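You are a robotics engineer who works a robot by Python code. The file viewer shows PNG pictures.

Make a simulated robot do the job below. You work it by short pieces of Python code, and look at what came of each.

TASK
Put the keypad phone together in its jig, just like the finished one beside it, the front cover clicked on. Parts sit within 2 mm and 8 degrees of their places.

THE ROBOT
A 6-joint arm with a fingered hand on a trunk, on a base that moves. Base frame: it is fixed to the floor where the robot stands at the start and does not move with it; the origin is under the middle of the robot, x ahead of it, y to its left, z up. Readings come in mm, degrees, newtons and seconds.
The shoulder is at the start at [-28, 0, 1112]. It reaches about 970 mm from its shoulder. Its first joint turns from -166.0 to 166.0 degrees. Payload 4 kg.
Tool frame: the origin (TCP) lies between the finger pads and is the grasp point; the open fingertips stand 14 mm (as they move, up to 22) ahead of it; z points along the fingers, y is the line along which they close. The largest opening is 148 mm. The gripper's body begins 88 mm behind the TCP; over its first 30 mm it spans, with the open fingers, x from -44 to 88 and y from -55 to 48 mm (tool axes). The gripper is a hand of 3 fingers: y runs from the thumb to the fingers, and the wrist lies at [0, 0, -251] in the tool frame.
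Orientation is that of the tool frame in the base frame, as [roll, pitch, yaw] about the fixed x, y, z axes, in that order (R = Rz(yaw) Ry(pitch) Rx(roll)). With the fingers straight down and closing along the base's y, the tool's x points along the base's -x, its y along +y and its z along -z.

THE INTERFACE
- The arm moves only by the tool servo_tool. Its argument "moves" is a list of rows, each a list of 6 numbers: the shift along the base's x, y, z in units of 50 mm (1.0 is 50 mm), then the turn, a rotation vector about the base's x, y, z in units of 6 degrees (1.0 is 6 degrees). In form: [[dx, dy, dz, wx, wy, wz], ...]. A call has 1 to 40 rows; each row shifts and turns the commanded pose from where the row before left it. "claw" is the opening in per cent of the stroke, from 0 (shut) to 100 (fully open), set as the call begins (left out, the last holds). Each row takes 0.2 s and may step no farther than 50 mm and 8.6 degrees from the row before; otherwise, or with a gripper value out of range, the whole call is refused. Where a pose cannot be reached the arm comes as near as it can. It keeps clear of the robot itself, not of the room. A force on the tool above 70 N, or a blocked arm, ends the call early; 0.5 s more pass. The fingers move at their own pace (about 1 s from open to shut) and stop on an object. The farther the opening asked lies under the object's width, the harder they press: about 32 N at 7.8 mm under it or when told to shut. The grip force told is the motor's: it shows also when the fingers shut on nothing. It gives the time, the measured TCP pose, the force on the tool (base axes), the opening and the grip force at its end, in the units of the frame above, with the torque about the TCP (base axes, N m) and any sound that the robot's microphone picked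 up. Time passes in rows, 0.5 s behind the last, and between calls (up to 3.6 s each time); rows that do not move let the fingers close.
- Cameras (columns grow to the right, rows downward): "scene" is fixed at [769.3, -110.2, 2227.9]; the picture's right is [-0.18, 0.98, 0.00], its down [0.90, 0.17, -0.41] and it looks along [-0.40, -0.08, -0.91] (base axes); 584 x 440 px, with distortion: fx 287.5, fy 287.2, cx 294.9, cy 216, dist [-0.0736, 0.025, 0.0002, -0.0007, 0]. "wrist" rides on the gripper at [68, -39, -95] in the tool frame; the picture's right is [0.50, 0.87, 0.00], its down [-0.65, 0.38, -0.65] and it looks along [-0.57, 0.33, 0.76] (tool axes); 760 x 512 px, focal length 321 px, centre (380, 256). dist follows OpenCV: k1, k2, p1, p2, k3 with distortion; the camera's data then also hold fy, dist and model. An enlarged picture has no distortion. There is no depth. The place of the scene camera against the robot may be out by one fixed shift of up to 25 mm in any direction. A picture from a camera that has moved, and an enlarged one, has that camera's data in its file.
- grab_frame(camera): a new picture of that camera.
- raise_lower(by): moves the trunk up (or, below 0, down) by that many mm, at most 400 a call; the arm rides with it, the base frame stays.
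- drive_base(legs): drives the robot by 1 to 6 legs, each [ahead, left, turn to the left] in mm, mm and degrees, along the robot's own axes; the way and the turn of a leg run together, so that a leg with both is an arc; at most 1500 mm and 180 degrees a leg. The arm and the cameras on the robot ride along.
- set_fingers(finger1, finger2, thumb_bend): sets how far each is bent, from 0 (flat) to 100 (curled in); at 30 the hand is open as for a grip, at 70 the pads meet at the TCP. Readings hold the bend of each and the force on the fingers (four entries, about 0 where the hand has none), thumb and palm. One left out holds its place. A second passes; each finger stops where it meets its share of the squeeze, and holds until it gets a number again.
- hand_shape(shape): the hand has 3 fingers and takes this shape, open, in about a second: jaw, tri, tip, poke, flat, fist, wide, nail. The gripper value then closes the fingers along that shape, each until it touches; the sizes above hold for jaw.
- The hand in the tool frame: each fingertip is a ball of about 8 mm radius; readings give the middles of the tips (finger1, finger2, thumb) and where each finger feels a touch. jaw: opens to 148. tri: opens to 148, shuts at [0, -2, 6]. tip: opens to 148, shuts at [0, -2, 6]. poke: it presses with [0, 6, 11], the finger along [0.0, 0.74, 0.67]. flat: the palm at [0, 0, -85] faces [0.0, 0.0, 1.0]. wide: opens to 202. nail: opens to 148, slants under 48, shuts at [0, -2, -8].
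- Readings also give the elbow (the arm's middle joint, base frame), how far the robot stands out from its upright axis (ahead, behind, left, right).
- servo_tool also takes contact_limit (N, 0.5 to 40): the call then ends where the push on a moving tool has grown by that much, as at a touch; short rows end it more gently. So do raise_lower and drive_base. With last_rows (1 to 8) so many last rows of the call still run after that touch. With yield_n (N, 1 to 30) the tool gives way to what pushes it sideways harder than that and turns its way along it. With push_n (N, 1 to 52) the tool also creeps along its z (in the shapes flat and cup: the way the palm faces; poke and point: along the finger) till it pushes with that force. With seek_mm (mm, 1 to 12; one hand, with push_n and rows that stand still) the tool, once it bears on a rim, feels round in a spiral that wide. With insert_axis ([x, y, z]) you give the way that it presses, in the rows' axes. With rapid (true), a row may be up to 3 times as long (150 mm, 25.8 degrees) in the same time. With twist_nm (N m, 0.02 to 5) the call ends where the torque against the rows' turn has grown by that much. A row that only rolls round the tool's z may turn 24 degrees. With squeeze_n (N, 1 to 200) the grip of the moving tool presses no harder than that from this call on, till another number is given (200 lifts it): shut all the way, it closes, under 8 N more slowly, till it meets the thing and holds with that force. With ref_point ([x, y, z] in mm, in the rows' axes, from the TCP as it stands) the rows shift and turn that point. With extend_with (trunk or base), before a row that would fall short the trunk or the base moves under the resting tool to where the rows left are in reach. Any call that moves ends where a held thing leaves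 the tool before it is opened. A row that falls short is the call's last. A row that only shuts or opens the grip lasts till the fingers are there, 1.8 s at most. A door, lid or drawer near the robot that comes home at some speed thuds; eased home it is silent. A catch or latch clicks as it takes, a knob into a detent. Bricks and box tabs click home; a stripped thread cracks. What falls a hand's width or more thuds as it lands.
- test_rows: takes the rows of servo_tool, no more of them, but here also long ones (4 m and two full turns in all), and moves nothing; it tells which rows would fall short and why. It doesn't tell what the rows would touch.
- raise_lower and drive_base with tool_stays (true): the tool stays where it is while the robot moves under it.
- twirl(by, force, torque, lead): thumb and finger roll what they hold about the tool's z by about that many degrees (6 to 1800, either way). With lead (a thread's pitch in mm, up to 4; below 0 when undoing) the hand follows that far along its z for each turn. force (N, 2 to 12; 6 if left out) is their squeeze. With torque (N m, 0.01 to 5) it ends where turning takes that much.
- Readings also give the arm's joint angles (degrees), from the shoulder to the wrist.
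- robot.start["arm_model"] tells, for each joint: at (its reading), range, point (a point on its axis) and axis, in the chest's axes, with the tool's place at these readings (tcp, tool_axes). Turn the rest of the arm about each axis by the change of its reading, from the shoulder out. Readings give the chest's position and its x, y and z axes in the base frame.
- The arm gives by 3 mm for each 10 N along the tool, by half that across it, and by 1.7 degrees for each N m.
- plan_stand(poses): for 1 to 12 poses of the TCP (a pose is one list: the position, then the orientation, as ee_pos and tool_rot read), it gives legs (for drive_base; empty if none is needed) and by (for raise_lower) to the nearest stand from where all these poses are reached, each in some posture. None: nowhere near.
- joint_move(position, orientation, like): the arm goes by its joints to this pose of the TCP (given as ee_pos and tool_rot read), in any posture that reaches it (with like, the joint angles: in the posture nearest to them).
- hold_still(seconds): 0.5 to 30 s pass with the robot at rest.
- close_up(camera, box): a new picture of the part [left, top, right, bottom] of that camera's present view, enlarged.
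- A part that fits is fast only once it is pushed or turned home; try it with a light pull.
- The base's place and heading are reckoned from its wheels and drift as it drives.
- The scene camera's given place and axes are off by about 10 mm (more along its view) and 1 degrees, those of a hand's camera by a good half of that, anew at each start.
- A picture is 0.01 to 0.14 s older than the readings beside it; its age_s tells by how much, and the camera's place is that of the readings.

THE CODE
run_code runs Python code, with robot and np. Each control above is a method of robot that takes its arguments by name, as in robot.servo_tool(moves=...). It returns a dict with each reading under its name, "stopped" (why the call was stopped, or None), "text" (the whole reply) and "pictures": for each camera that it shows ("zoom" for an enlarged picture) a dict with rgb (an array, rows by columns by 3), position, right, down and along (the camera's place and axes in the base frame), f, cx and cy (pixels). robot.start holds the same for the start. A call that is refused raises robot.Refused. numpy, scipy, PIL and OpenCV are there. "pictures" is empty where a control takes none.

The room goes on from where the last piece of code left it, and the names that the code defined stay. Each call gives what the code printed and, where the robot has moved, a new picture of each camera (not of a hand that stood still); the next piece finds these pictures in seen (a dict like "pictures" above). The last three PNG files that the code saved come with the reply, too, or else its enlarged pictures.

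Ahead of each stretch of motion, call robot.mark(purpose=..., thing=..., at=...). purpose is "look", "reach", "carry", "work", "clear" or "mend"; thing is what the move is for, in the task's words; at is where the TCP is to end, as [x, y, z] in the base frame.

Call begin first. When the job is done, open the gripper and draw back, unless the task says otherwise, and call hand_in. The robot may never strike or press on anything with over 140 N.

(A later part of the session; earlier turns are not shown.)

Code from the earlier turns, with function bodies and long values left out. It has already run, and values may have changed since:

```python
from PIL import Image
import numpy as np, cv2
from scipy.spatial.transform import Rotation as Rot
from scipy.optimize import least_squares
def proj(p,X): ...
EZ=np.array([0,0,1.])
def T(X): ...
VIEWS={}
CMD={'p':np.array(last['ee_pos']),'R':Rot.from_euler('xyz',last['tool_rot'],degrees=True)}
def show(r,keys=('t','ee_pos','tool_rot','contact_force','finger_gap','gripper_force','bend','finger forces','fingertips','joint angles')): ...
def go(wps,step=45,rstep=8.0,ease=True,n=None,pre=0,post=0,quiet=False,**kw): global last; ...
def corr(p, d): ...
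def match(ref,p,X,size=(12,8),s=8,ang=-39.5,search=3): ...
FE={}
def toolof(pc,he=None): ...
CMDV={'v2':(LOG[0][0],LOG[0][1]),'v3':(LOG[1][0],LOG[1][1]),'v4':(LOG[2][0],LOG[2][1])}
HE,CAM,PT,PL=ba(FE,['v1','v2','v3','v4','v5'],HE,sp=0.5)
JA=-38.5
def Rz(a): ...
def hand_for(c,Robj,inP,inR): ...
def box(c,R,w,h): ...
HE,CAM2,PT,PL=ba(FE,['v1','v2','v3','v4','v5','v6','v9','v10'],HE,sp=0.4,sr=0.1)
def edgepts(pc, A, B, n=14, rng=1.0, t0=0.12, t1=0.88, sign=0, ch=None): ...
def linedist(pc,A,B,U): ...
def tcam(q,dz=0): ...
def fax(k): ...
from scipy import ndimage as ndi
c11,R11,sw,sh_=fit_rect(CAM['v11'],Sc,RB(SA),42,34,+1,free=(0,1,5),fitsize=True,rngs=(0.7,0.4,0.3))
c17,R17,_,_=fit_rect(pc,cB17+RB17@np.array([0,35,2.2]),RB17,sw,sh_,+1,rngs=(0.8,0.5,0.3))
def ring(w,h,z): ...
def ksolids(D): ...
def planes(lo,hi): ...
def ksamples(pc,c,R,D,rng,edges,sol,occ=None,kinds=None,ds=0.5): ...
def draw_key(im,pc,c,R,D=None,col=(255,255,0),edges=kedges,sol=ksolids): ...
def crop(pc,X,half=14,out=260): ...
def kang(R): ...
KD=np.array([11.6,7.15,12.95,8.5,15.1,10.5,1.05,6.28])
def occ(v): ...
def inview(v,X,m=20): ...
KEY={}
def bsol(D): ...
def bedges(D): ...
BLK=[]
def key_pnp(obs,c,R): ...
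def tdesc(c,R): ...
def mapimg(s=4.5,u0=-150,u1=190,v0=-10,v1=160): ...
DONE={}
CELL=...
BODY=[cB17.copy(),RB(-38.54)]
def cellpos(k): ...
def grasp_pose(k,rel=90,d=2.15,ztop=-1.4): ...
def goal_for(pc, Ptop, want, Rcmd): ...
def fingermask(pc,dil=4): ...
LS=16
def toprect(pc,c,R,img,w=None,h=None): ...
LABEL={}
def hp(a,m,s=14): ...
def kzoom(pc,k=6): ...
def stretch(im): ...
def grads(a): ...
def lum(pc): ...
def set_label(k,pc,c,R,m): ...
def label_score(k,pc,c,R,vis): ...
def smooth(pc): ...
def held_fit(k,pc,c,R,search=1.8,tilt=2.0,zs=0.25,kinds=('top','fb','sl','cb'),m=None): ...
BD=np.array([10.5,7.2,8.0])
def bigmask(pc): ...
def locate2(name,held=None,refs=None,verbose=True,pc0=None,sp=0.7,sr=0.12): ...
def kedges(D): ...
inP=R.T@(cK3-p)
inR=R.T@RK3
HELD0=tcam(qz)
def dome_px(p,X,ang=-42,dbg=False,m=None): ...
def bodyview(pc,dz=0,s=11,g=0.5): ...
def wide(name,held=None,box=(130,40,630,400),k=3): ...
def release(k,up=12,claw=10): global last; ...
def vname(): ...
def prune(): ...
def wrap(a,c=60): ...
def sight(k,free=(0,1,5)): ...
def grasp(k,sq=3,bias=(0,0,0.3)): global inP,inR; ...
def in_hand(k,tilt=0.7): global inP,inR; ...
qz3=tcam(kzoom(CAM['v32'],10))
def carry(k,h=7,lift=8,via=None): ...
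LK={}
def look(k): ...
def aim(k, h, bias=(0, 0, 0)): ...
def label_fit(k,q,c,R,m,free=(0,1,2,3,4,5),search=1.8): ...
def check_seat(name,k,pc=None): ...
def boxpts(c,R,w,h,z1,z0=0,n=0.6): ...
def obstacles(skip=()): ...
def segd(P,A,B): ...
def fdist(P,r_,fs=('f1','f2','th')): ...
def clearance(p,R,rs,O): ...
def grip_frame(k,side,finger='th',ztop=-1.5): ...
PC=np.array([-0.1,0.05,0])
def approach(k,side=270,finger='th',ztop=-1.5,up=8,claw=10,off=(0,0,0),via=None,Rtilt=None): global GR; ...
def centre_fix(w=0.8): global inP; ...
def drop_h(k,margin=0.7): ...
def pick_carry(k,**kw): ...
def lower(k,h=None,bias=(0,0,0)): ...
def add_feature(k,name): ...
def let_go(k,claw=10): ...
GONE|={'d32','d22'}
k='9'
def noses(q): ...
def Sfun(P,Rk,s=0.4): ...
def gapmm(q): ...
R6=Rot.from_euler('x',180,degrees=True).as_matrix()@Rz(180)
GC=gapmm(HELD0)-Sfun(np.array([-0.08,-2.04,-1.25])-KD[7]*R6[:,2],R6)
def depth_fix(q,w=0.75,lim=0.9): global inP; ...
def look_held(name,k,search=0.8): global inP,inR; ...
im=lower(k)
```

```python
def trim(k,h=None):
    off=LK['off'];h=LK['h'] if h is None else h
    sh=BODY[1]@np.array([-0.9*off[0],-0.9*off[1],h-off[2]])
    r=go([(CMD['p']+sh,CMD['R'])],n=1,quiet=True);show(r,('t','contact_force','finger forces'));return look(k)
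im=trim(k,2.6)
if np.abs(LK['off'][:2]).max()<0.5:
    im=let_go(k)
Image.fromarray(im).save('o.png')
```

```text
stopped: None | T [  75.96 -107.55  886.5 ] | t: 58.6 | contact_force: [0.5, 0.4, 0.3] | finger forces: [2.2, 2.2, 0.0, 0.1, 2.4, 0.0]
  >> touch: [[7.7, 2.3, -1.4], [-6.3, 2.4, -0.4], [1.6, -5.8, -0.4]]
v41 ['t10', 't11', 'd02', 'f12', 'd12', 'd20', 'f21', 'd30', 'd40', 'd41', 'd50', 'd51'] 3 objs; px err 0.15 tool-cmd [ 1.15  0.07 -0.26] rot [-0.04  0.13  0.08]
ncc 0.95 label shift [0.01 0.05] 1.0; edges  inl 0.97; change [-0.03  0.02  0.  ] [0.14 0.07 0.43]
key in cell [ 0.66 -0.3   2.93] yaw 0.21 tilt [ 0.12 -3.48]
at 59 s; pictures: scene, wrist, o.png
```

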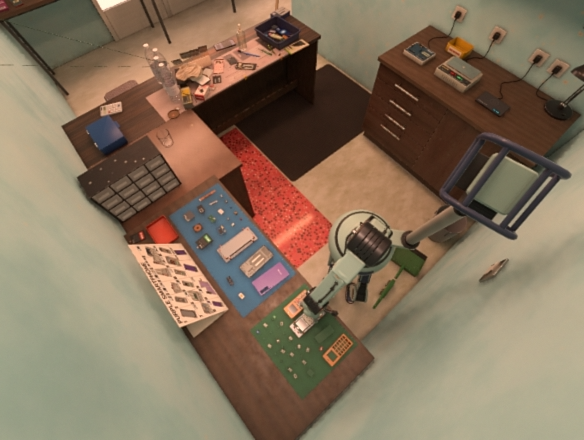

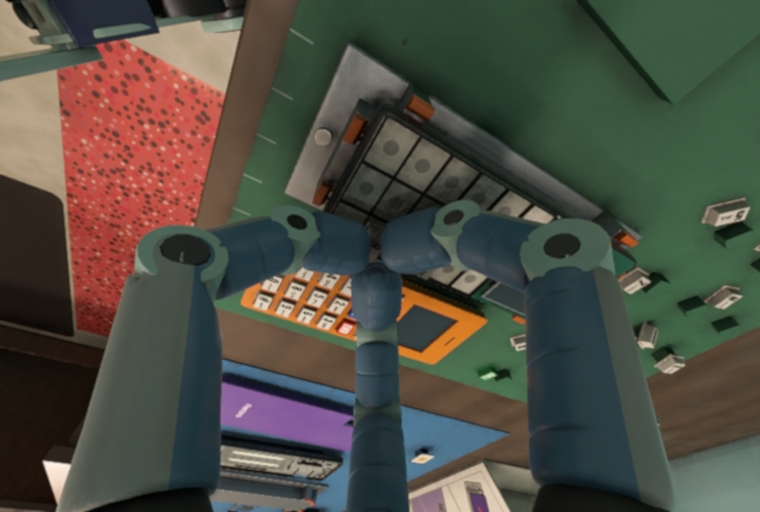

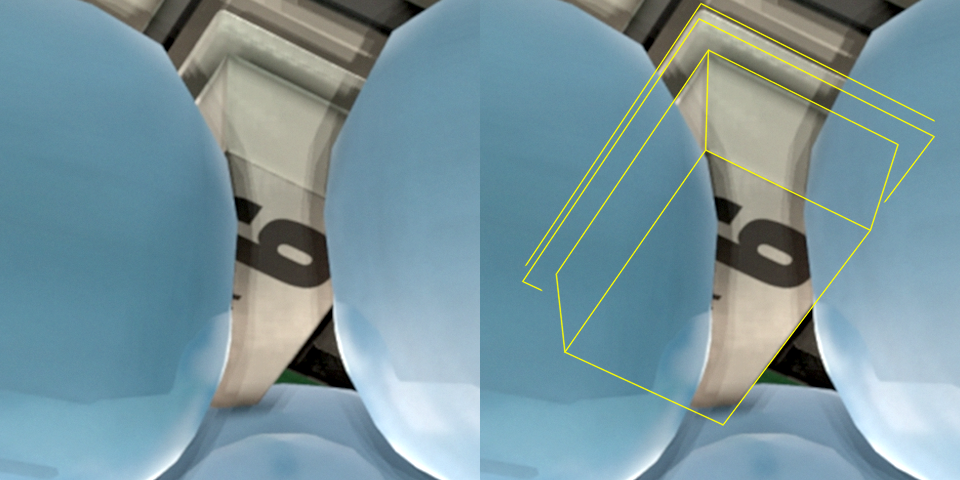

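```python
r=robot.hold_still(seconds=1.0);last=r;show(r,('t','ee_pos','robot x, y, heading','chest position','joint angles'))
im=look(k);Image.fromarray(im).save('o.png')
```

```text
stopped: None | T [  75.89 -107.47  886.4 ] | t: 59.6 | ee_pos: [607.8, -70.2, 886.4] | robot x, y, heading: [322.3, 123.3, 0.2] | chest position: [263.3, 121.9, 1115.9] | joint angles: [32.0, 17.6, 0.0, 130.7, 9.1, 25.1, -1.5]
  >> touch: [[7.3, 2.0, 0.2], [-5.1, 1.6, 0.0], [3.5, -5.0, -0.7]]
v42 ['t10', 't11', 'd02', 'f12', 'd12', 'd20', 'f21', 'd30', 'd40', 'd41', 'd50', 'd51'] 2 objs; px err 0.16 tool-cmd [ 1.12  0.14 -0.31] rot [-0.05  0.16  0.09]
ncc 0.59 label shift [-0.39  1.26] 8.5; edge inl 0.97; change [-0.47  1.16  0.  ] [-0.67  0.68  7.98]
key in cell [0.17 0.95 2.95] yaw 8.22 tilt [ 0.76 -2.79]
at 60 s; pictures: scene, wrist, o.png
```

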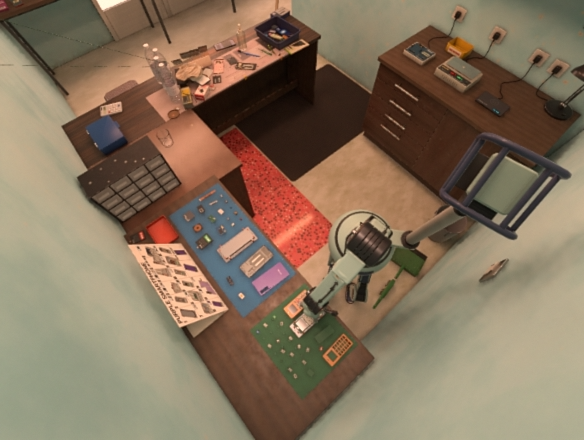

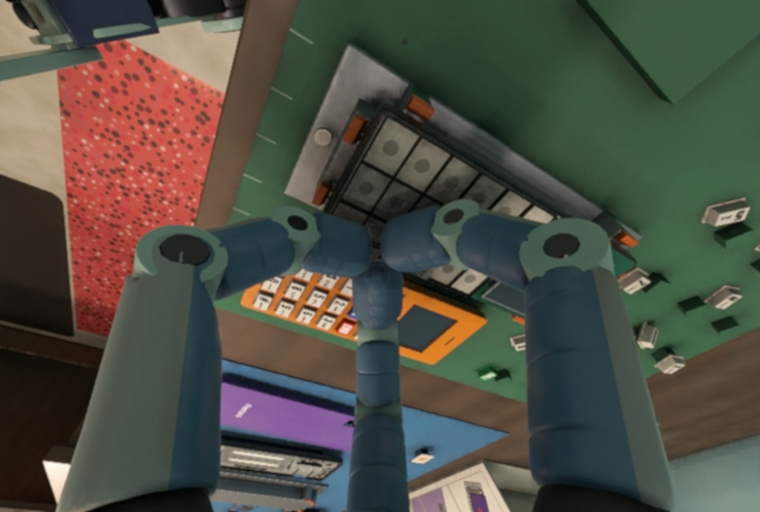

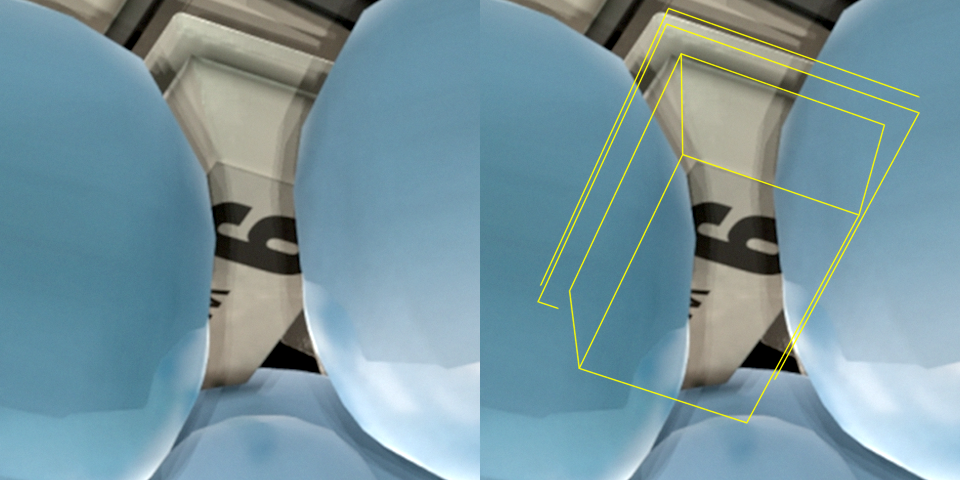

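```python
def held_fit2(k,pc,c,R,search=1.8,yaws=(0,),**kw):
    sc=pc['f']/120;m=fingermask(pc,dil=int(0.3*sc));vis=cv2.GaussianBlur((~ndi.binary_dilation(m,iterations=3)).astype(np.float32),(0,0),2)
    b=max((label_score(k,pc,c+R[:,0]*dx+R[:,1]*dy,R@Rz(a),vis),dx,dy,a) for a in yaws for dx in np.arange(-search,search+.01,0.25) for dy in np.arange(-search,search+.01,0.25))
    print('coarse',np.round(b,2))
    return held_fit(k,pc,c+R[:,0]*b[1]+R[:,1]*b[2],R@Rz(b[3]),search=0.2,m=m,**kw)
pc=CAM['v42'];p,R=toolof(pc);qz=kzoom(pc,10)
c_,R_,info,im=held_fit2(k,qz,p+R@inP,R@inR,search=2.5,yaws=(-8,-4,0,4,8),zs=0.03,tilt=3);print(info)
print('in tool',R.T@(c_+KD[7]*R_[:,2]-p),'in cell',BODY[1].T@(c_-cellpos(k)),kang(R_)-kang(BODY[1]),np.degrees((BODY[1].T@R_)[:2,2]),noses(qz))
Image.fromarray(np.hstack([im,cv2.resize(stretch(qz['rgb']),(712,480))])).save('o.png')
```

```text
coarse [0.61 0.   0.   0.  ]
ncc 0.62 label shift [-0.01 -0.02] -0.1; edges [('fb', 8), ('sl', 13), ('cb', 9), ('top', 1), ('top', 12), ('fb', 23), ('cb', 18)] inl 0.97; change [-0.02 -0.23  0.  ] [-1.57  0.1  -1.03]
in tool [ 1.19 -0.96 -1.29] in cell [0.16 0.79 2.94] 7.19915105383339 [ 0.64 -1.23] (np.float64(330.0), np.float64(414.0))
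at 60 s; pictures: o.png
```

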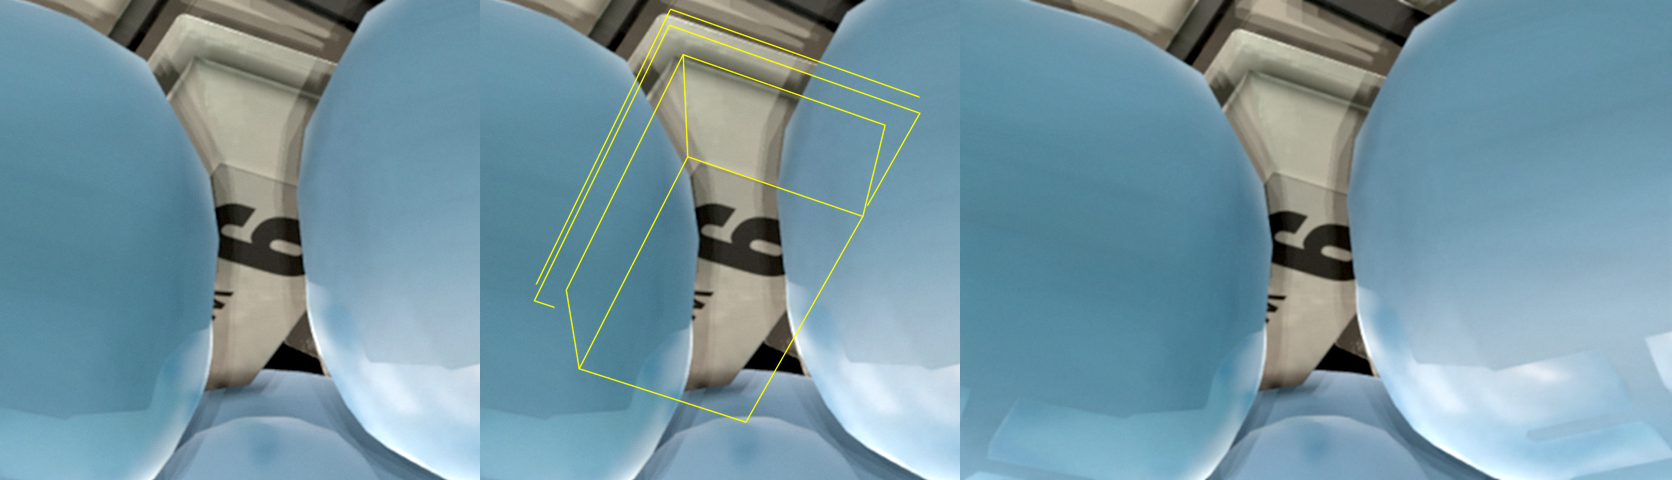

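```python
qq=crop(qz,c_+3*R_[:,2],9.5,480)
(cb_,ct_),(fb_,ft_)=ksolids(KD)
def f(x):
    Rn=R_@Rot.from_rotvec(np.radians(x[3:])).as_matrix();cn=c_+x[:3]+4*(R_[:,2]-Rn[:,2]);P=lambda v:cn+Rn@v
    return np.r_[proj(qq,P(cb_[0]))-(193,56),proj(qq,P(ct_[0]))-(218,162),linedist(qq,P(ct_[2]),P(ct_[3]),np.array([[305,312],[252,385]])),linedist(qq,P(ct_[0]),P(ct_[3]),np.array([[297,187]])),linedist(qq,P(cb_[0]),P(cb_[3]),np.array([[318,98]])),linedist(qq,P(cb_[0]),P(cb_[1]),np.array([[168,98]])),x[2]*10]
s=least_squares(f,np.zeros(6));print(s.x,s.fun)
Rn=R_@Rot.from_rotvec(np.radians(s.x[3:])).as_matrix();cn=c_+s.x[:3]+4*(R_[:,2]-Rn[:,2])
c2,R2,info,im=held_fit(k,qz,cn,Rn,search=0.4,zs=0.03,tilt=5);print(info)
print('in tool',R.T@(c2+KD[7]*R2[:,2]-p),'in cell',BODY[1].T@(c2-cellpos(k)),kang(R2)-kang(BODY[1]),np.degrees((BODY[1].T@R2)[:2,2]))
print([BODY[1].T@(c2+R2@v-cellpos(k)) for v in fb_])
Image.fromarray(im).save('o.png')
```

```text
[ -0.85   0.23  -0.08 -10.45  -1.13  -7.54] [ 0.61 -1.56  0.89  0.03 -2.1  -0.37 -1.5  -0.73 -3.3  -0.78]
ncc 0.91 label shift [-0.13  0.05] 1.2; edges [('fb', 8), ('sl', 18), ('cb', 6), ('top', 9), ('top', 11), ('fb', 27), ('cb', 22)] inl 1.00; change [-0.27 -0.22  0.01] [-1.71  0.86  0.35]
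in tool [ 1.09 -1.38 -1.18] in cell [ 0.36 -0.95  2.95] -0.07389393344038808 [-0.25 10.77]
[array([-7.19, -6.1 ,  3.9 ]), array([ 7.91, -6.11,  3.97]), array([7.92, 4.2 , 2.  ]), array([-7.18,  4.21,  1.93])]
at 60 s; pictures: o.png
```

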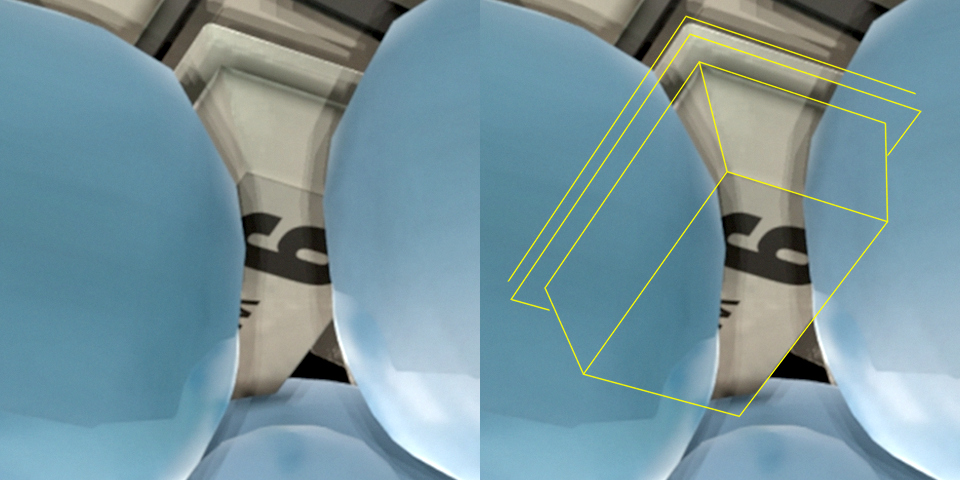

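```python
inP=R.T@(c2-p);inR=R.T@R2
def held_multi(k,q,c,R,search=0.8,tilts=((0,0),),**kw):
    sc=q['f']/120;m=fingermask(q,dil=int(0.3*sc));vis=cv2.GaussianBlur((~ndi.binary_dilation(m,iterations=3)).astype(np.float32),(0,0),2);out=[]
    for a,b in tilts:
        Rn=R@Rot.from_rotvec(np.radians([a,b,0])).as_matrix();cn=c+5*(R[:,2]-Rn[:,2])
        c_,R_,info,im=held_fit(k,q,cn,Rn,search=search,m=m,**kw)
        ss=ksamples(q,c_,R_,KD,0.12,kedges,ksolids,m,('top','fb','sl','cb'),ds=0.25);n=sum(w.sum() for _,_,w,_ in ss)
        out.append((label_score(k,q,c_,R_,vis)+n/250,c_,R_,info,im))
    out.sort(key=lambda t:-t[0]);return out[0]
def look_held(name,k,search=1.0):
    global inP,inR
    pc=wide(name,k);p,R=toolof(pc);qz=kzoom(pc,10)
    s_,c_,R_,info,im=held_multi(k,qz,p+R@inP,R@inR,search=search,zs=0.03,tilt=3)
    if float(info[4:8])<0.88 or s_<1.1:
        s_,c_,R_,info,im=held_multi(k,qz,p+R@inP,R@inR,search=1.4,tilts=((0,0),(6,0),(-6,0),(12,0),(-12,0),(0,6),(0,-6)),zs=0.03,tilt=4)
    print(round(s_,2),info[:44],info[info.index('inl'):],'noses',noses(qz))
    inP=R.T@(c_-p);inR=R.T@R_
    cm=c_+1.5*(R_[:,2]-EZ)
    off=BODY[1].T@(cm-cellpos(k));print('key in cell',off,'yaw',round(kang(R_)-kang(BODY[1]),2),'tilt',np.degrees((BODY[1].T@R_)[:2,2]))
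    return pc,cm,R_,off,im
r=go([(CMD['p'],CMD['R'])],n=1,post=1,squeeze_n=1.5,quiet=True);show(r,('t','contact_force','finger_gap','finger forces','fingertips'))
im=look(k);Image.fromarray(im).save('o.png')
```

```text
stopped: None | T [  75.89 -107.47  886.4 ] | t: 60.4 | contact_force: [0.1, -1.0, 0.0] | finger_gap: 6.2 | finger forces: [1.3, 1.3, 0.0, 0.1, 1.1, 0.0] | fingertips: [[10.3, 4.6, -7.9], [-8.5, 5.5, -7.7], [-0.2, -11.3, -8.1]]
  >> touch: [[5.7, 1.9, 0.0], [-5.2, 1.8, -0.7], [-3.1, -5.8, 0.0]]
v43 ['t10', 't11', 'd02', 'f12', 'd12', 'd20', 'f21', 'd30', 'd40', 'd41', 'd50', 'd51'] 3 objs; px err 0.18 tool-cmd [ 1.12  0.15 -0.3 ] rot [-0.05  0.14  0.1 ]
1.34 ncc 0.85 label shift [-0.11 -0.4 ] -0.4; edg inl 0.98; change [-0.27 -0.78  0.  ] [-2.93  1.32 -1.38] noses (np.float64(327.0), np.float64(407.0))
key in cell [ 0.12 -0.63  2.85] yaw -1.39 tilt [1.09 1.75]
at 60 s; pictures: scene, wrist, o.png
```

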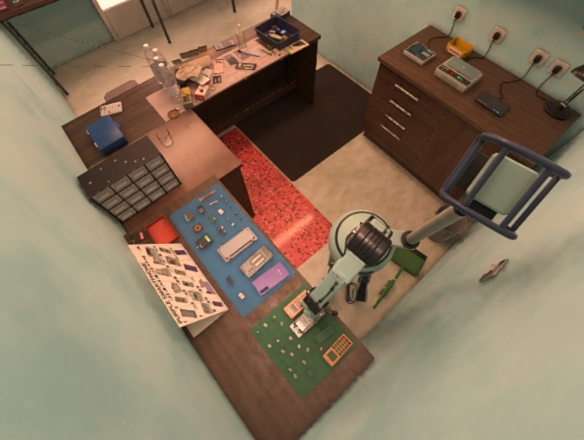

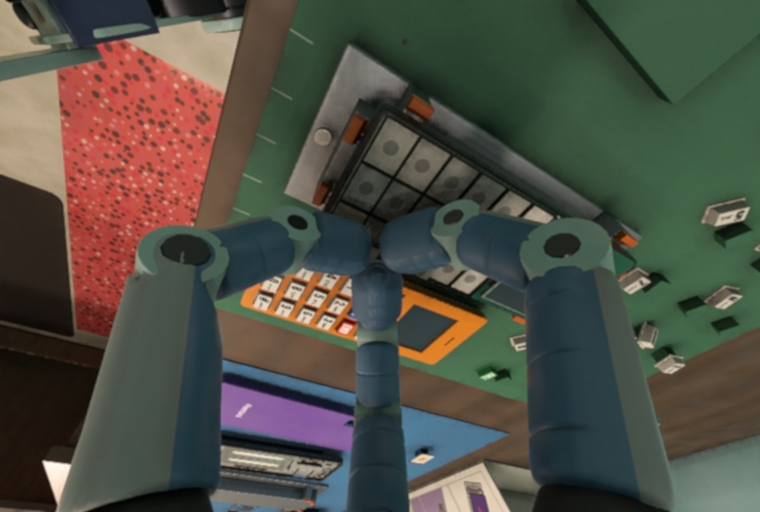

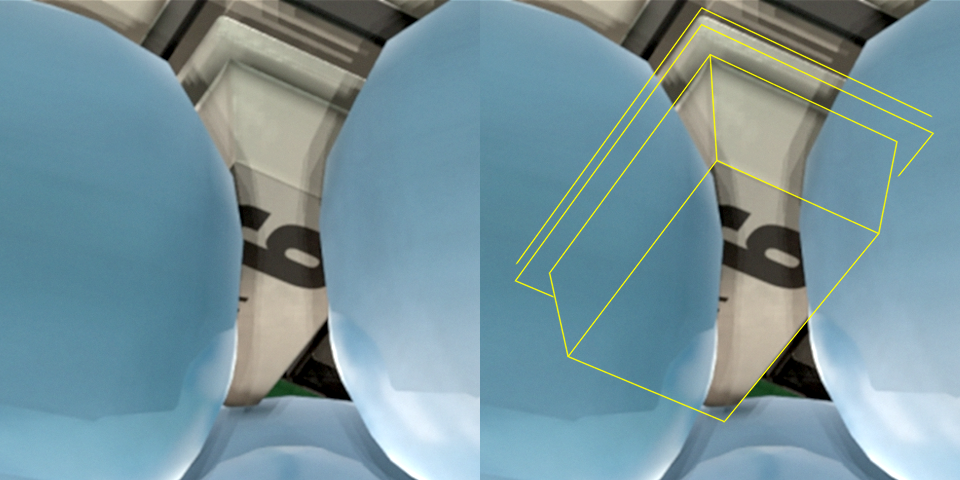

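```python
im=trim(k,2.85)
if np.abs(LK['off'][:2]).max()<0.55:
    im=let_go(k)
Image.fromarray(im).save('o.png')
```

```text
stopped: None | T [  75.68 -106.74  886.  ] | t: 60.8 | contact_force: [0.3, -0.3, -0.5] | finger forces: [1.2, 1.2, 0.1, 0.0, 1.1, 0.1]
  >> touch: [[6.1, 1.9, -1.0], [-5.9, 1.6, 0.5], [-4.1, -4.5, 0.0]]
v44 ['t10', 't11', 'd02', 'd10', 'f12', 'd20', 'f21', 'f30', 'd30', 'd40', 'd41', 'd50', 'd51'] 3 objs; px err 0.13 tool-cmd [ 0.41  0.25 -0.32] rot [-0.05  0.12  0.06]
1.35 ncc 0.94 label shift [-0.07  0.16] 1.3; edge inl 0.99; change [ 0.14 -0.02 -0.  ] [-1.12 -1.25 -0.58] noses (np.float64(329.0), np.float64(413.0))
key in cell [-0.58  0.06  2.83] yaw -1.95 tilt [-0.15  2.95]
at 61 s; pictures: scene, wrist, o.png
```

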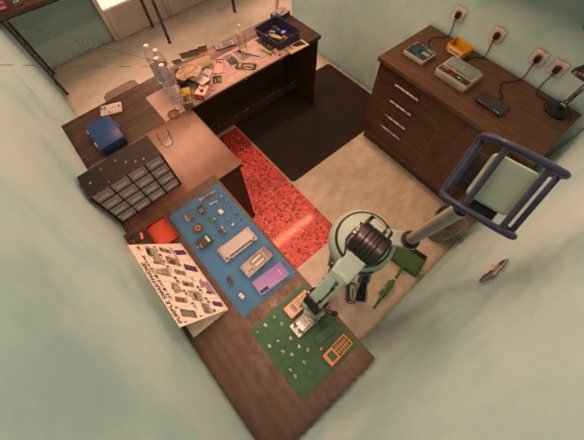

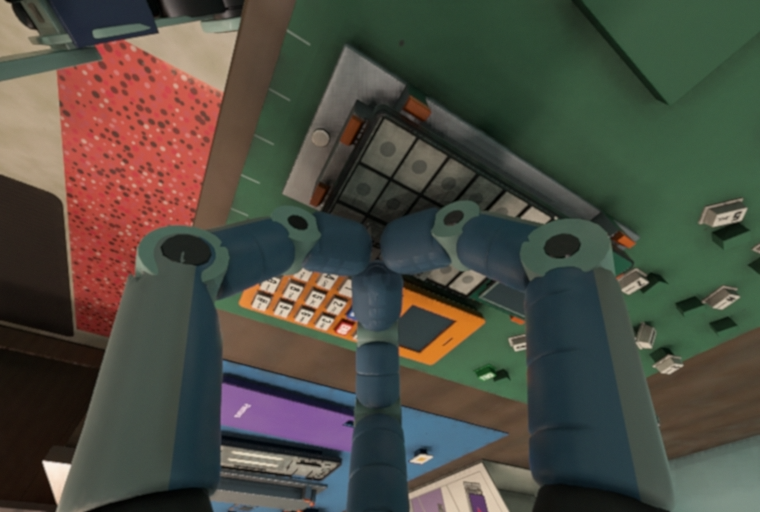

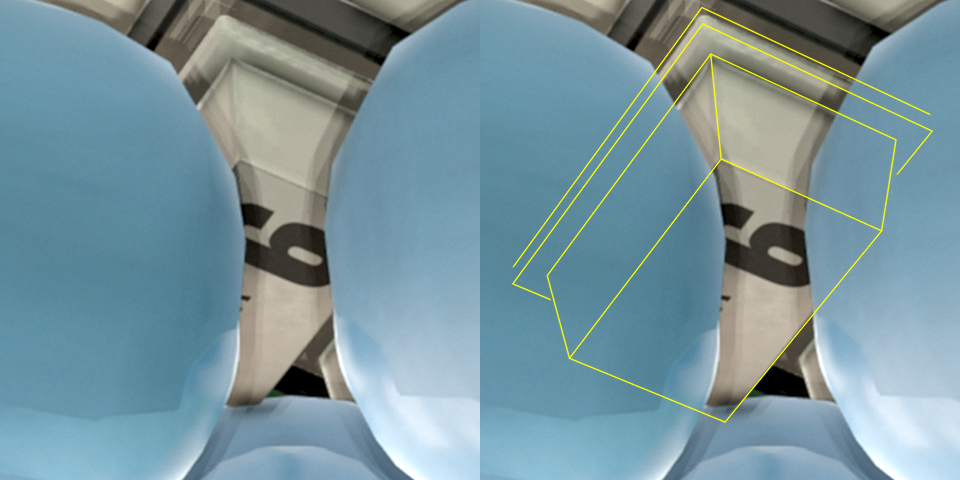

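```python
im=let_go(k);Image.fromarray(im).save('o.png')
```

```text
stopped: None | T [  75.9  -106.69  897.2 ] | t: 62.5 | ee_pos: [608.4, -70.7, 897.2] | contact_force: [-0.3, 0.1, 0.2] | finger_gap: 14.0 | fingertips: [[13.3, 7.7, -7.9], [-13.2, 8.3, -8.8], [0.1, -14.5, -8.6]]
v45 ['t10', 't11', 'd00', 'd10', 'f12', 'f20', 'd20', 'f21', 'd30', 'd31', 'd40', 'd41', 'd50', 'd51', 'd52'] 4 objs; px err 0.1 tool-cmd [ 0.4   0.01 -0.22] rot [-0.01  0.13  0.09]
SEAT 9 if flat: offset [-0.01  0.42] yaw 0.0 ncc 0.979 | free tilt [0.46 0.59] ncc 0.983
at 63 s; pictures: scene, wrist, o.png
```

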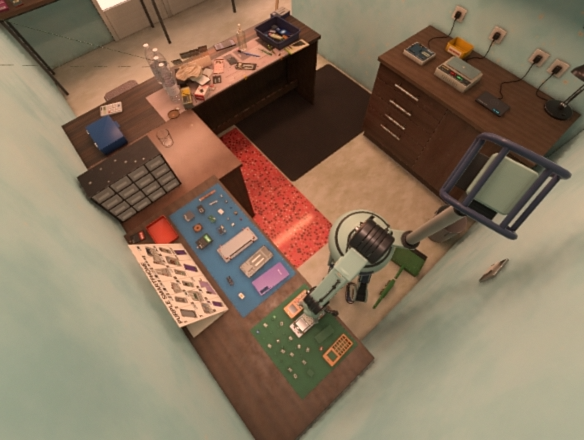

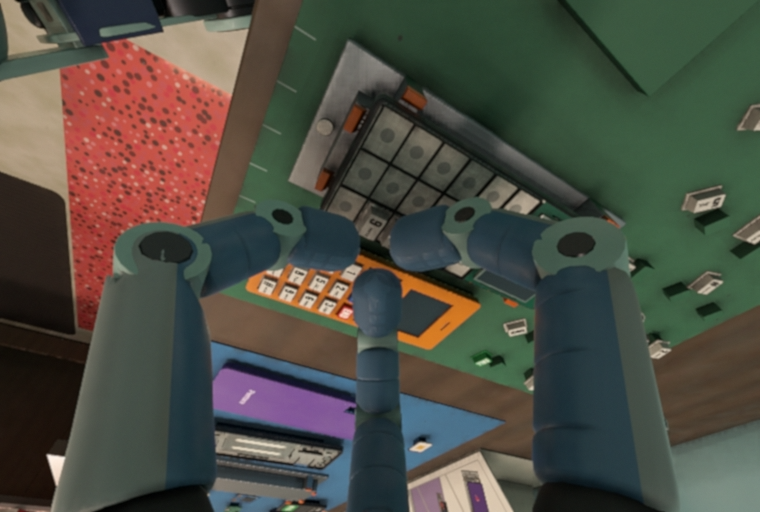

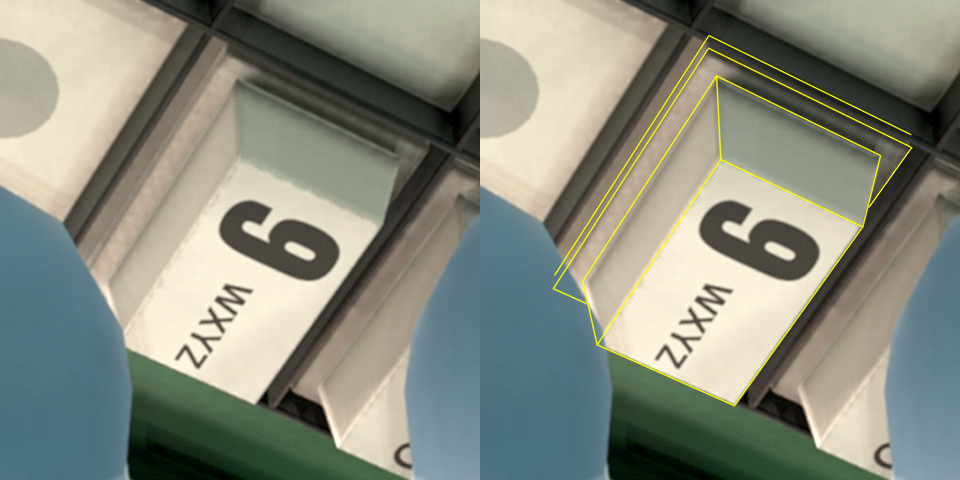

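```python
def add_feature(k):
    c,R=DONE[k];t,tm,_=LABEL[k];im=np.exp(t)-6;bg=np.median(im[tm]);im=np.where(tm,im,bg);im=np.clip(im/im.max()*230,8,255)
    im=cv2.copyMakeBorder(im,30,30,30,30,cv2.BORDER_REPLICATE);X=c+KD[7]*EZ
    CAM['L'+k]=dict(rgb=np.repeat(im[...,None],3,2).astype(np.uint8),position=X+5000*EZ,right=R[:,0],down=-R[:,1],along=-EZ,f=LS*5000.,cx=im.shape[1]/2-0.5,cy=im.shape[0]/2-0.5)
    FE['c'+k]=dict(X=X,obs={'L'+k:None},plane=None);PT['c'+k]=X;GONE.add('d%d%d'%CELL[k])
for kk in ('6','3','9'):
    if kk=='6': DONE['6']=(cellpos('6')+BODY[1]@[0.36,-0.28,0],BODY[1])
    add_feature(kk)
def let_go(k,claw=10):
    release(k,claw=claw);GONE.add('d%d%d'%CELL[k]);im=check_seat(vname(),k);add_feature(k);return im
def drop_h(k,margin=0.6):
    O=[(kk,boxpts(DONE[kk][0],BODY[1],KD[0]+0.6,KD[1]+0.6,KD[7])) for kk in DONE if kk!=k]
    p,R=toolof(LK['pc'])
    for h in np.arange(0.7,7,0.1):
        if clearance(p+cellpos(k)+h*EZ-LK['c'],R,(10.5,12,15),O)[0]>=margin: return round(float(h),1)
def lower(k,h=None):
    h=drop_h(k) if h is None else h;LK['h']=h
    e=BODY[1].T@(toolof(LK['pc'])[0]-CMD['p']);bias=(-0.7*(0.4-e[0]),0.1,0.4)
    tg,Rg=aim(k,h,bias);dz=CMD['p'][2]-tg[2]
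    wps=[(tg+0.45*dz*EZ,Rg),(tg,Rg)] if dz>2.5 else [(tg,Rg)]
    r=go(wps,n=len(wps),ease=False,quiet=True);print('release height',h);show(r,('t','contact_force','finger forces'))
    return look(k)
def grasp(k,sq=1.5,bias=(0,0,0.2)):
    c,R=KEY[k];tg=goal_for(GR['pc'],c+KD[7]*R[:,2],GR['want'],GR['R'])+np.array(bias)
    r=go([(tg+0.45*(CMD['p']-tg)[2]*EZ,GR['R']),(tg,GR['R'])],n=2,ease=False,quiet=True);show(r,('t','contact_force','finger forces'))
    if r['stopped'] or max(r['finger forces'])>0.6: print('TOUCH before closing');return None
    return shut(k,sq)
def shut(k,sq=1.5):
    r=go([(CMD['p'],CMD['R'])],n=1,claw=0,squeeze_n=sq,quiet=True);show(r,('t','contact_force','finger_gap','finger forces','fingertips'))
    return in_hand(k)
def in_hand(k,tilt=1.0):
    global inP,inR
    n=vname();pc=wide(n,k,box=(100,60,660,460));p,R=toolof(pc);qz=kzoom(pc,10)
    s_,c_,R_,info,im=held_multi(k,qz,*KEY[k],search=2.0,zs=0.03,tilt=tilt);print(round(s_,2),info[:44],info[info.index('inl'):])
    inP=R.T@(c_-p);inR=R.T@R_;print('top in tool',R.T@(c_+KD[7]*R_[:,2]-p),'noses',noses(qz),'gap-S',round(gapmm(qz)-GC-Sfun(inP,inR),2));GR['qz']=qz
    return im
def place(k,lim=0.6,**kw):
    ims=[carry(k,h=7.0,**kw)[:,480:]]
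    if abs(LK['off'][2]-7)<2.5 and np.abs(LK['off'][:2]).max()<2.5 and LK['R'][2,2]>np.cos(np.radians(7)):
        ims.append(lower(k)[:,480:])
        if np.abs(LK['off'][:2]).max()<lim and LK['R'][2,2]>np.cos(np.radians(7)) and abs(kang(LK['R'])-kang(BODY[1]))<3.5: ims.append(let_go(k)[:,480:])
        else: print('NOT RELEASED')
    Image.fromarray(np.hstack(ims)).save('o.png')
k='1';ok=pick_carry(k)
```

```text
stopped: None | T [159.02  97.   870.4 ] | t: 64.7 | tool_rot: [-179.6, -0.3, 64.0] | contact_force: [0.0, 0.7, -0.6] | finger_gap: 14.0 | joint angles: [43.4, 41.2, 0.0, 87.6, 8.2, 46.0, -22.6]
v46 ['k2'] 3 objs; px err 0.42 tool-cmd [ 0.88 -0.82 -0.74] rot [ 0.   -0.11 -0.04]
key moved in map [0.08 0.08 0.  ] -0.11 inl 0.72 top in tool [ 0.47 -0.97  5.76]
stopped: None | T [158.09  98.44 863.  ] | t: 65.4 | contact_force: [0.1, -0.2, 0.1] | finger forces: [0.1, 0.0, 0.0, 0.1, 0.0, 0.0]
stopped: None | T [158.01  98.37 863.4 ] | t: 66.4 | contact_force: [-0.5, -0.5, 1.6] | finger_gap: 5.6 | finger forces: [2.0, 1.8, 0.1, 0.0, 1.6, 0.1] | fingertips: [[10.9, 5.1, -7.9], [-9.1, 5.0, -7.8], [-0.1, -11.5, -7.3]]
  >> touch: [[6.1, 1.7, -0.7], [-5.9, 1.8, 1.4], [-1.7, -6.3, -0.1]]
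v47 ['k2'] 4 objs; px err 0.49 tool-cmd [ 0.67 -0.83 -0.06] rot [-0.01 -0.11 -0.01]
1.42 ncc 0.88 label shift [-0.77 -0.34] -1.2; edg inl 1.00; change [-0.7  -0.39  0.  ] [-0.14 -0.86 -0.96]
top in tool [ 0.49 -2.46 -0.62] noses (np.float64(309.0), np.float64(402.0)) gap-S 0.12
at 66 s; pictures: scene, wrist, o.png
```

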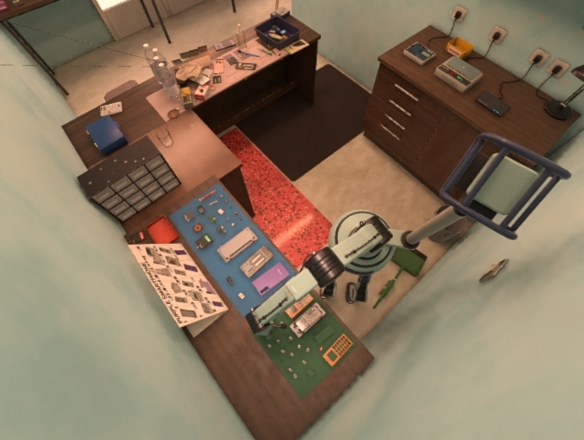

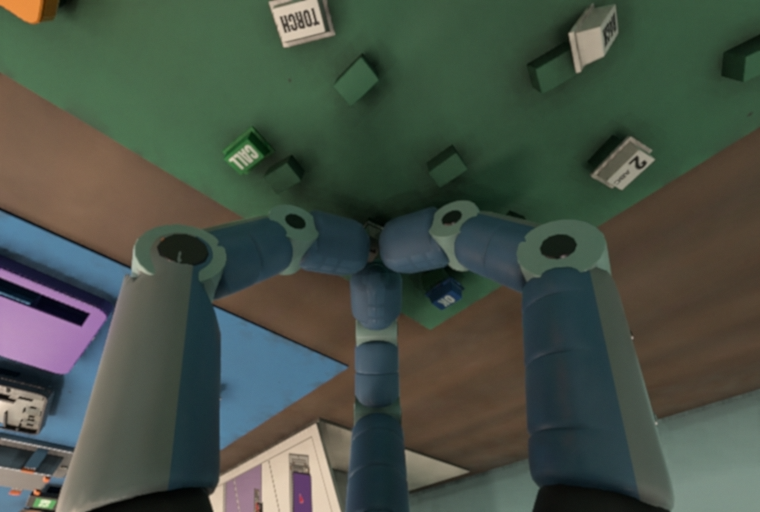

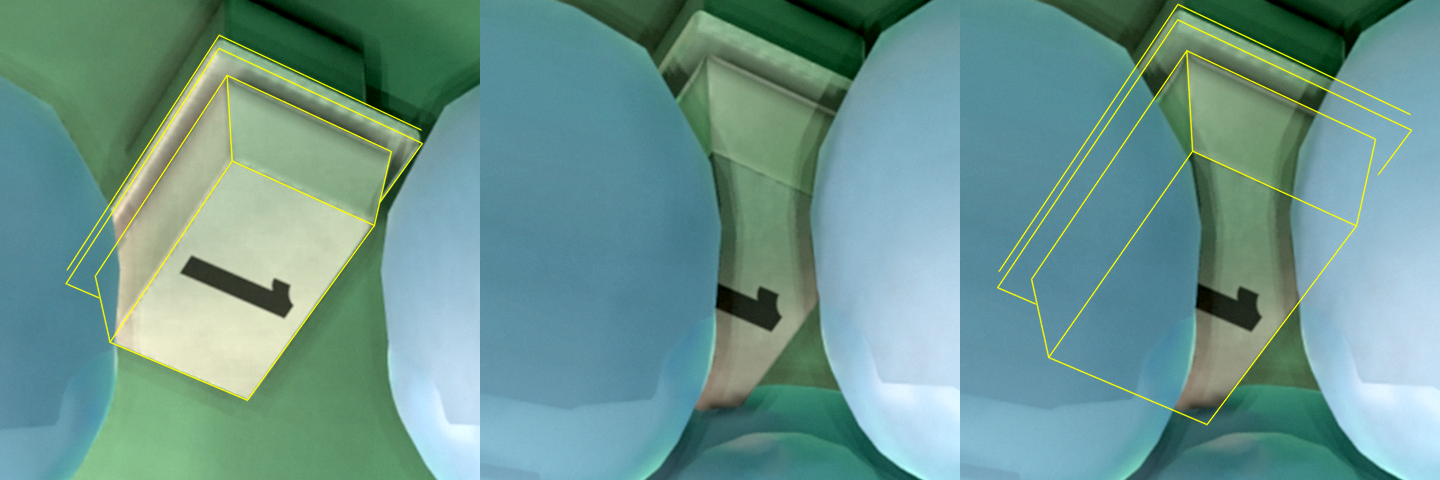

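```python
depth_fix(GR['qz'],w=0.5);place(k)
```

```text
gap says dz -0.08 top in tool now [ 0.52 -2.47 -0.66]
stopped: None | T [ 40.78 -83.28 890.6 ] | t: 68.8 | contact_force: [0.0, 0.0, -1.0] | finger_gap: 5.8 | finger forces: [1.6, 1.7, 0.1, 0.0, 1.6, 0.1] | joint angles: [28.4, 19.5, 0.0, 125.2, 10.0, 28.4, 0.6]
  >> touch: [[5.5, 0.7, 0.1], [-6.5, 0.8, 0.0], [0.1, -6.5, 0.0]]
v48 ['t9', 't10', 't11', 'f00', 'f01', 'f02', 'f10', 'f11', 'f12', 'f20', 'f21', 'f30', 'd40', 'd50', 's1', 'c6', 'c3'] 6 objs; px err 0.15 tool-cmd [ 0.67 -0.73 -0.54] rot [ 0.04  0.09 -0.32]
1.4 ncc 0.92 label shift [-0.08  0.07] 0.8; edge inl 1.00; change [-0.01  0.    0.  ] [-0.47 -0.89  0.29] noses (np.float64(310.0), np.float64(403.0))
key in cell [ 0.64 -0.74  6.47] yaw 0.59 tilt [-0.93  0.6 ]
release height 0.7
stopped: None | T [ 41.84 -80.46 885.3 ] | t: 69.4 | contact_force: [-0.6, -0.2, -0.1] | finger forces: [1.6, 1.7, 0.0, 0.0, 1.5, 0.0]
  >> touch: [[6.0, 0.8, 0.2], [-6.3, 0.8, 0.3], [0.7, -5.7, 0.2]]
v49 ['t9', 't10', 't11', 'f00', 'f01', 'f02', 'f10', 'f11', 'f12', 'f20', 'f21', 'f30', 'd50', 's1', 'c6', 'c3'] 6 objs; px err 0.55 tool-cmd [ 0.43 -0.07  0.14] rot [-0.09  0.61 -0.19]
1.37 ncc 0.92 label shift [0.02 0.02] 0.4; edges  inl 1.00; change [0.06 0.   0.  ] [ 0.01 -0.47 -0.03] noses (np.float64(310.0), np.float64(403.0))
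key in cell [-0.01  0.8   1.76] yaw 0.79 tilt [-1.27  0.09]
NOT RELEASED
at 70 s; pictures: scene, wrist, o.png
```

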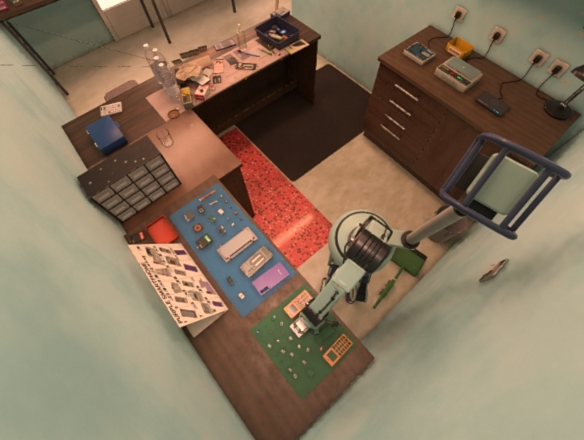

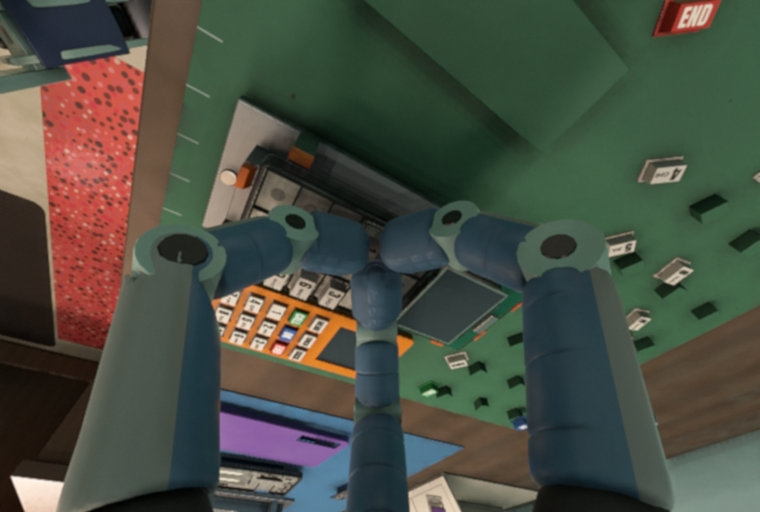

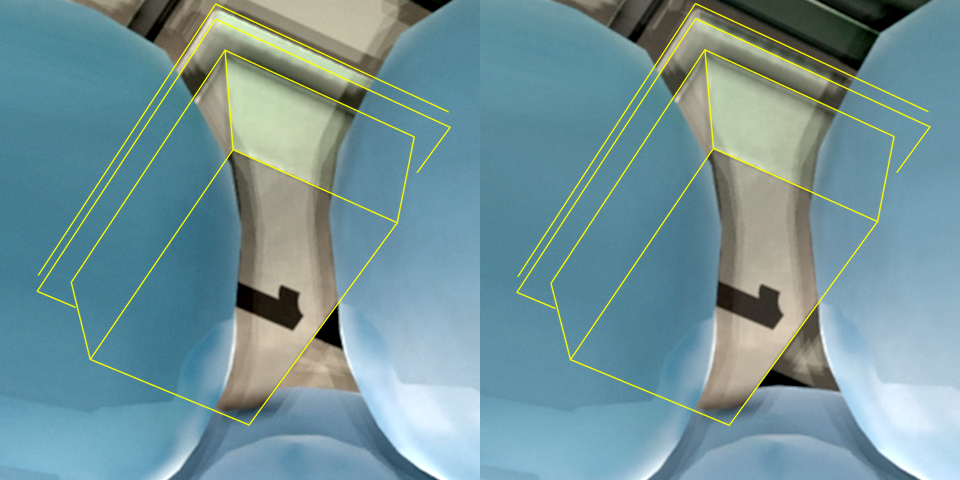

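```python
SCR=[c17.copy(),R17.copy()]
def locate2(name,held=None,refs=None,verbose=True,pc0=None,sp=0.7,sr=0.12,dbg=False):
    pc0=corr(VIEWS[name],HE) if pc0 is None else pc0;m=bigmask(pc0);H_,W_=m.shape;Xs=[];us=[];nm=[]
    def vis(X,mg=15):
        if (X-pc0['position'])@pc0['along']<30: return False
        u=proj(pc0,X);return mg<u[0]<W_-mg and mg<u[1]<H_-mg and not m[int(u[1]),int(u[0])]
    for n in FE:
        if n in GONE or not vis(PT[n]): continue
        if n[0]=='d':
            d=dome_px(pc0,PT[n],JA)
            if d and d[1]>=27: Xs.append(PT[n]);us.append(d[0]);nm.append(n)
            continue
        rf=sorted([v for v in FE[n]['obs'] if v in CAM and v!=name and v!='s0'],key=lambda v:np.linalg.norm(CAM[v]['position']-PT[n])/CAM[v]['f'])[:2]
        best=None
        for v in rf:
            mm=match(CAM[v],pc0,PT[n],{'k':(9,6),'f':(10,6),'c':(9,6)}.get(n[0],(4,4)),search=2.5)
            if mm and mm[1]>0.88 and (best is None or mm[1]>best[1]): best=mm
        if best: Xs.append(PT[n]);us.append(best[0]);nm.append(n)
    objs=[(c,R,KD,kedges,ksolids,('top','sl','cb')) for k,(c,R) in KEY.items() if k!=held and k not in DONE and vis(c+5*EZ)]+[(c,R,BD,bedges,bsol,('top','sl')) for c,R in BLK[:13] if vis(c+6*EZ)]
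    Xs=np.array(Xs).reshape(-1,3);us=np.array(us).reshape(-1,2);d=np.zeros(6);sig=0.13*pc0['f']/321
    wt=np.array([1.0 if n[0] in 'kfcd' else 0.7 for n in nm])[:,None]
    smooth(pc0)
    for rng in (None,0.5,0.3):
        ED=[]
        if rng:
            pc=corr(pc0,d)
            for c,R,D,ed,so,kinds in objs:
                E=ed(D)
                for ei,U,w,sc in ksamples(pc,c,R,D,rng,ed,so,m,kinds,ds=1.0): ED.append((c+R@E[ei][0],c+R@E[ei][1],U,w*0.5/np.sqrt(len(U))/max(sig,0.06*sc)))
            X=np.array(box(SCR[0],SCR[1],sw,sh_))
            if SCR and all((x-pc['position'])@pc['along']>40 for x in X):
                for i in range(4):
                    a,b=proj(pc,X[i]),proj(pc,X[(i+1)%4]);dd=b-a;o=np.sign(np.array([-dd[1],dd[0]])@(a-proj(pc,SCR[0])))
                    e=[x[0] for x in edgepts(pc,X[i],X[(i+1)%4],n=16,rng=rng,t0=0.06,t1=0.94,sign=o) if x[1]>3 and not m[int(x[0][1]),int(x[0][0])]]
                    if len(e)>4: ED.append((X[i],X[(i+1)%4],np.array(e),np.full(len(e),1.2/np.sqrt(len(e))/sig)))
        def f(x):
            q=corr(pc0,x);r=[((proj(q,Xs)-us)*wt/sig).ravel()] if len(Xs) else []
            r+=[w*linedist(q,A,B,U) for A,B,U,w in ED]
            return np.concatenate(r+[x[:3]/sp,x[3:]/sr])
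        s=least_squares(f,d,loss='soft_l1');s=least_squares(f,s.x,loss='cauchy',f_scale=1.5);d=s.x
    pc=corr(pc0,d);CAM[name]=pc
    if dbg: print({n:tuple(np.round(e,1)) for n,e in zip(nm,(proj(pc,Xs)-us).tolist())})
    if verbose: print(name,len(nm),'marks',len(objs),'objs; px err',np.round(np.median(np.abs(proj(pc,Xs)-us)),2) if len(Xs) else None,'tool-cmd',T(toolof(pc)[0])-T(CMDV[name][0]),'rot',d[3:])
    return pc
np.set_printoptions(legacy='1.25')
pc=locate2('v48',held=k,dbg=True);pc=locate2('v49',held=k,dbg=True)
im=look(k)
Image.fromarray(np.hstack([bodyview(LK['pc'],g=0.45),cv2.resize(im[:,:480],(924,924))])).save('o.png')
```

```text
{'t9': (0.0, -0.8), 't10': (-0.0, -0.5), 't11': (-0.2, -0.3), 'f00': (0.5, -0.1), 'f01': (0.3, -0.1), 'f02': (0.0, -0.1), 'f10': (0.1, 0.1), 'f11': (0.2, 0.1), 'f12': (0.1, -0.0), 'f20': (0.3, 0.2), 'f21': (-0.0, 0.1), 'f30': (0.2, 0.3), 'd40': (-0.1, 0.1), 'd50': (-0.3, 0.2), 's1': (1.0, -0.3), 'c6': (0.0, 0.5), 'c3': (-0.1, 0.1)}
v48 17 marks 6 objs; px err 0.12 tool-cmd [ 0.7  -0.73 -0.61] rot [ 0.02  0.09 -0.33]
{'t9': (0.7, -1.7), 't10': (-0.2, -0.5), 't11': (-1.4, 0.0), 'f00': (1.1, 0.0), 'f01': (0.4, -0.4), 'f02': (-0.2, -0.6), 'f10': (0.8, 0.5), 'f11': (0.3, 0.1), 'f12': (-0.2, -0.3), 'f20': (0.8, 0.9), 'f21': (-0.0, 0.4), 'f30': (0.5, 1.2), 'd50': (-1.9, 1.0), 's1': (4.9, 0.2), 'c6': (-1.0, 1.5), 'c3': (-0.8, 0.8)}
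v49 16 marks 6 objs; px err 0.58 tool-cmd [ 0.48 -0.21 -0.39] rot [-0.3   0.58 -0.39]
v50 16 marks 6 objs; px err 0.59 tool-cmd [ 0.48 -0.22 -0.4 ] rot [-0.31  0.59 -0.39]
1.37 ncc 0.92 label shift [0.02 0.01] 0.3; edges  inl 1.00; change [0. 0. 0.] [ 0.05 -0.02  0.03] noses (310.0, 403.0)
key in cell [0.07 0.64 1.22] yaw 0.95 tilt [-1.55  0.06]
at 70 s; pictures: o.png
```

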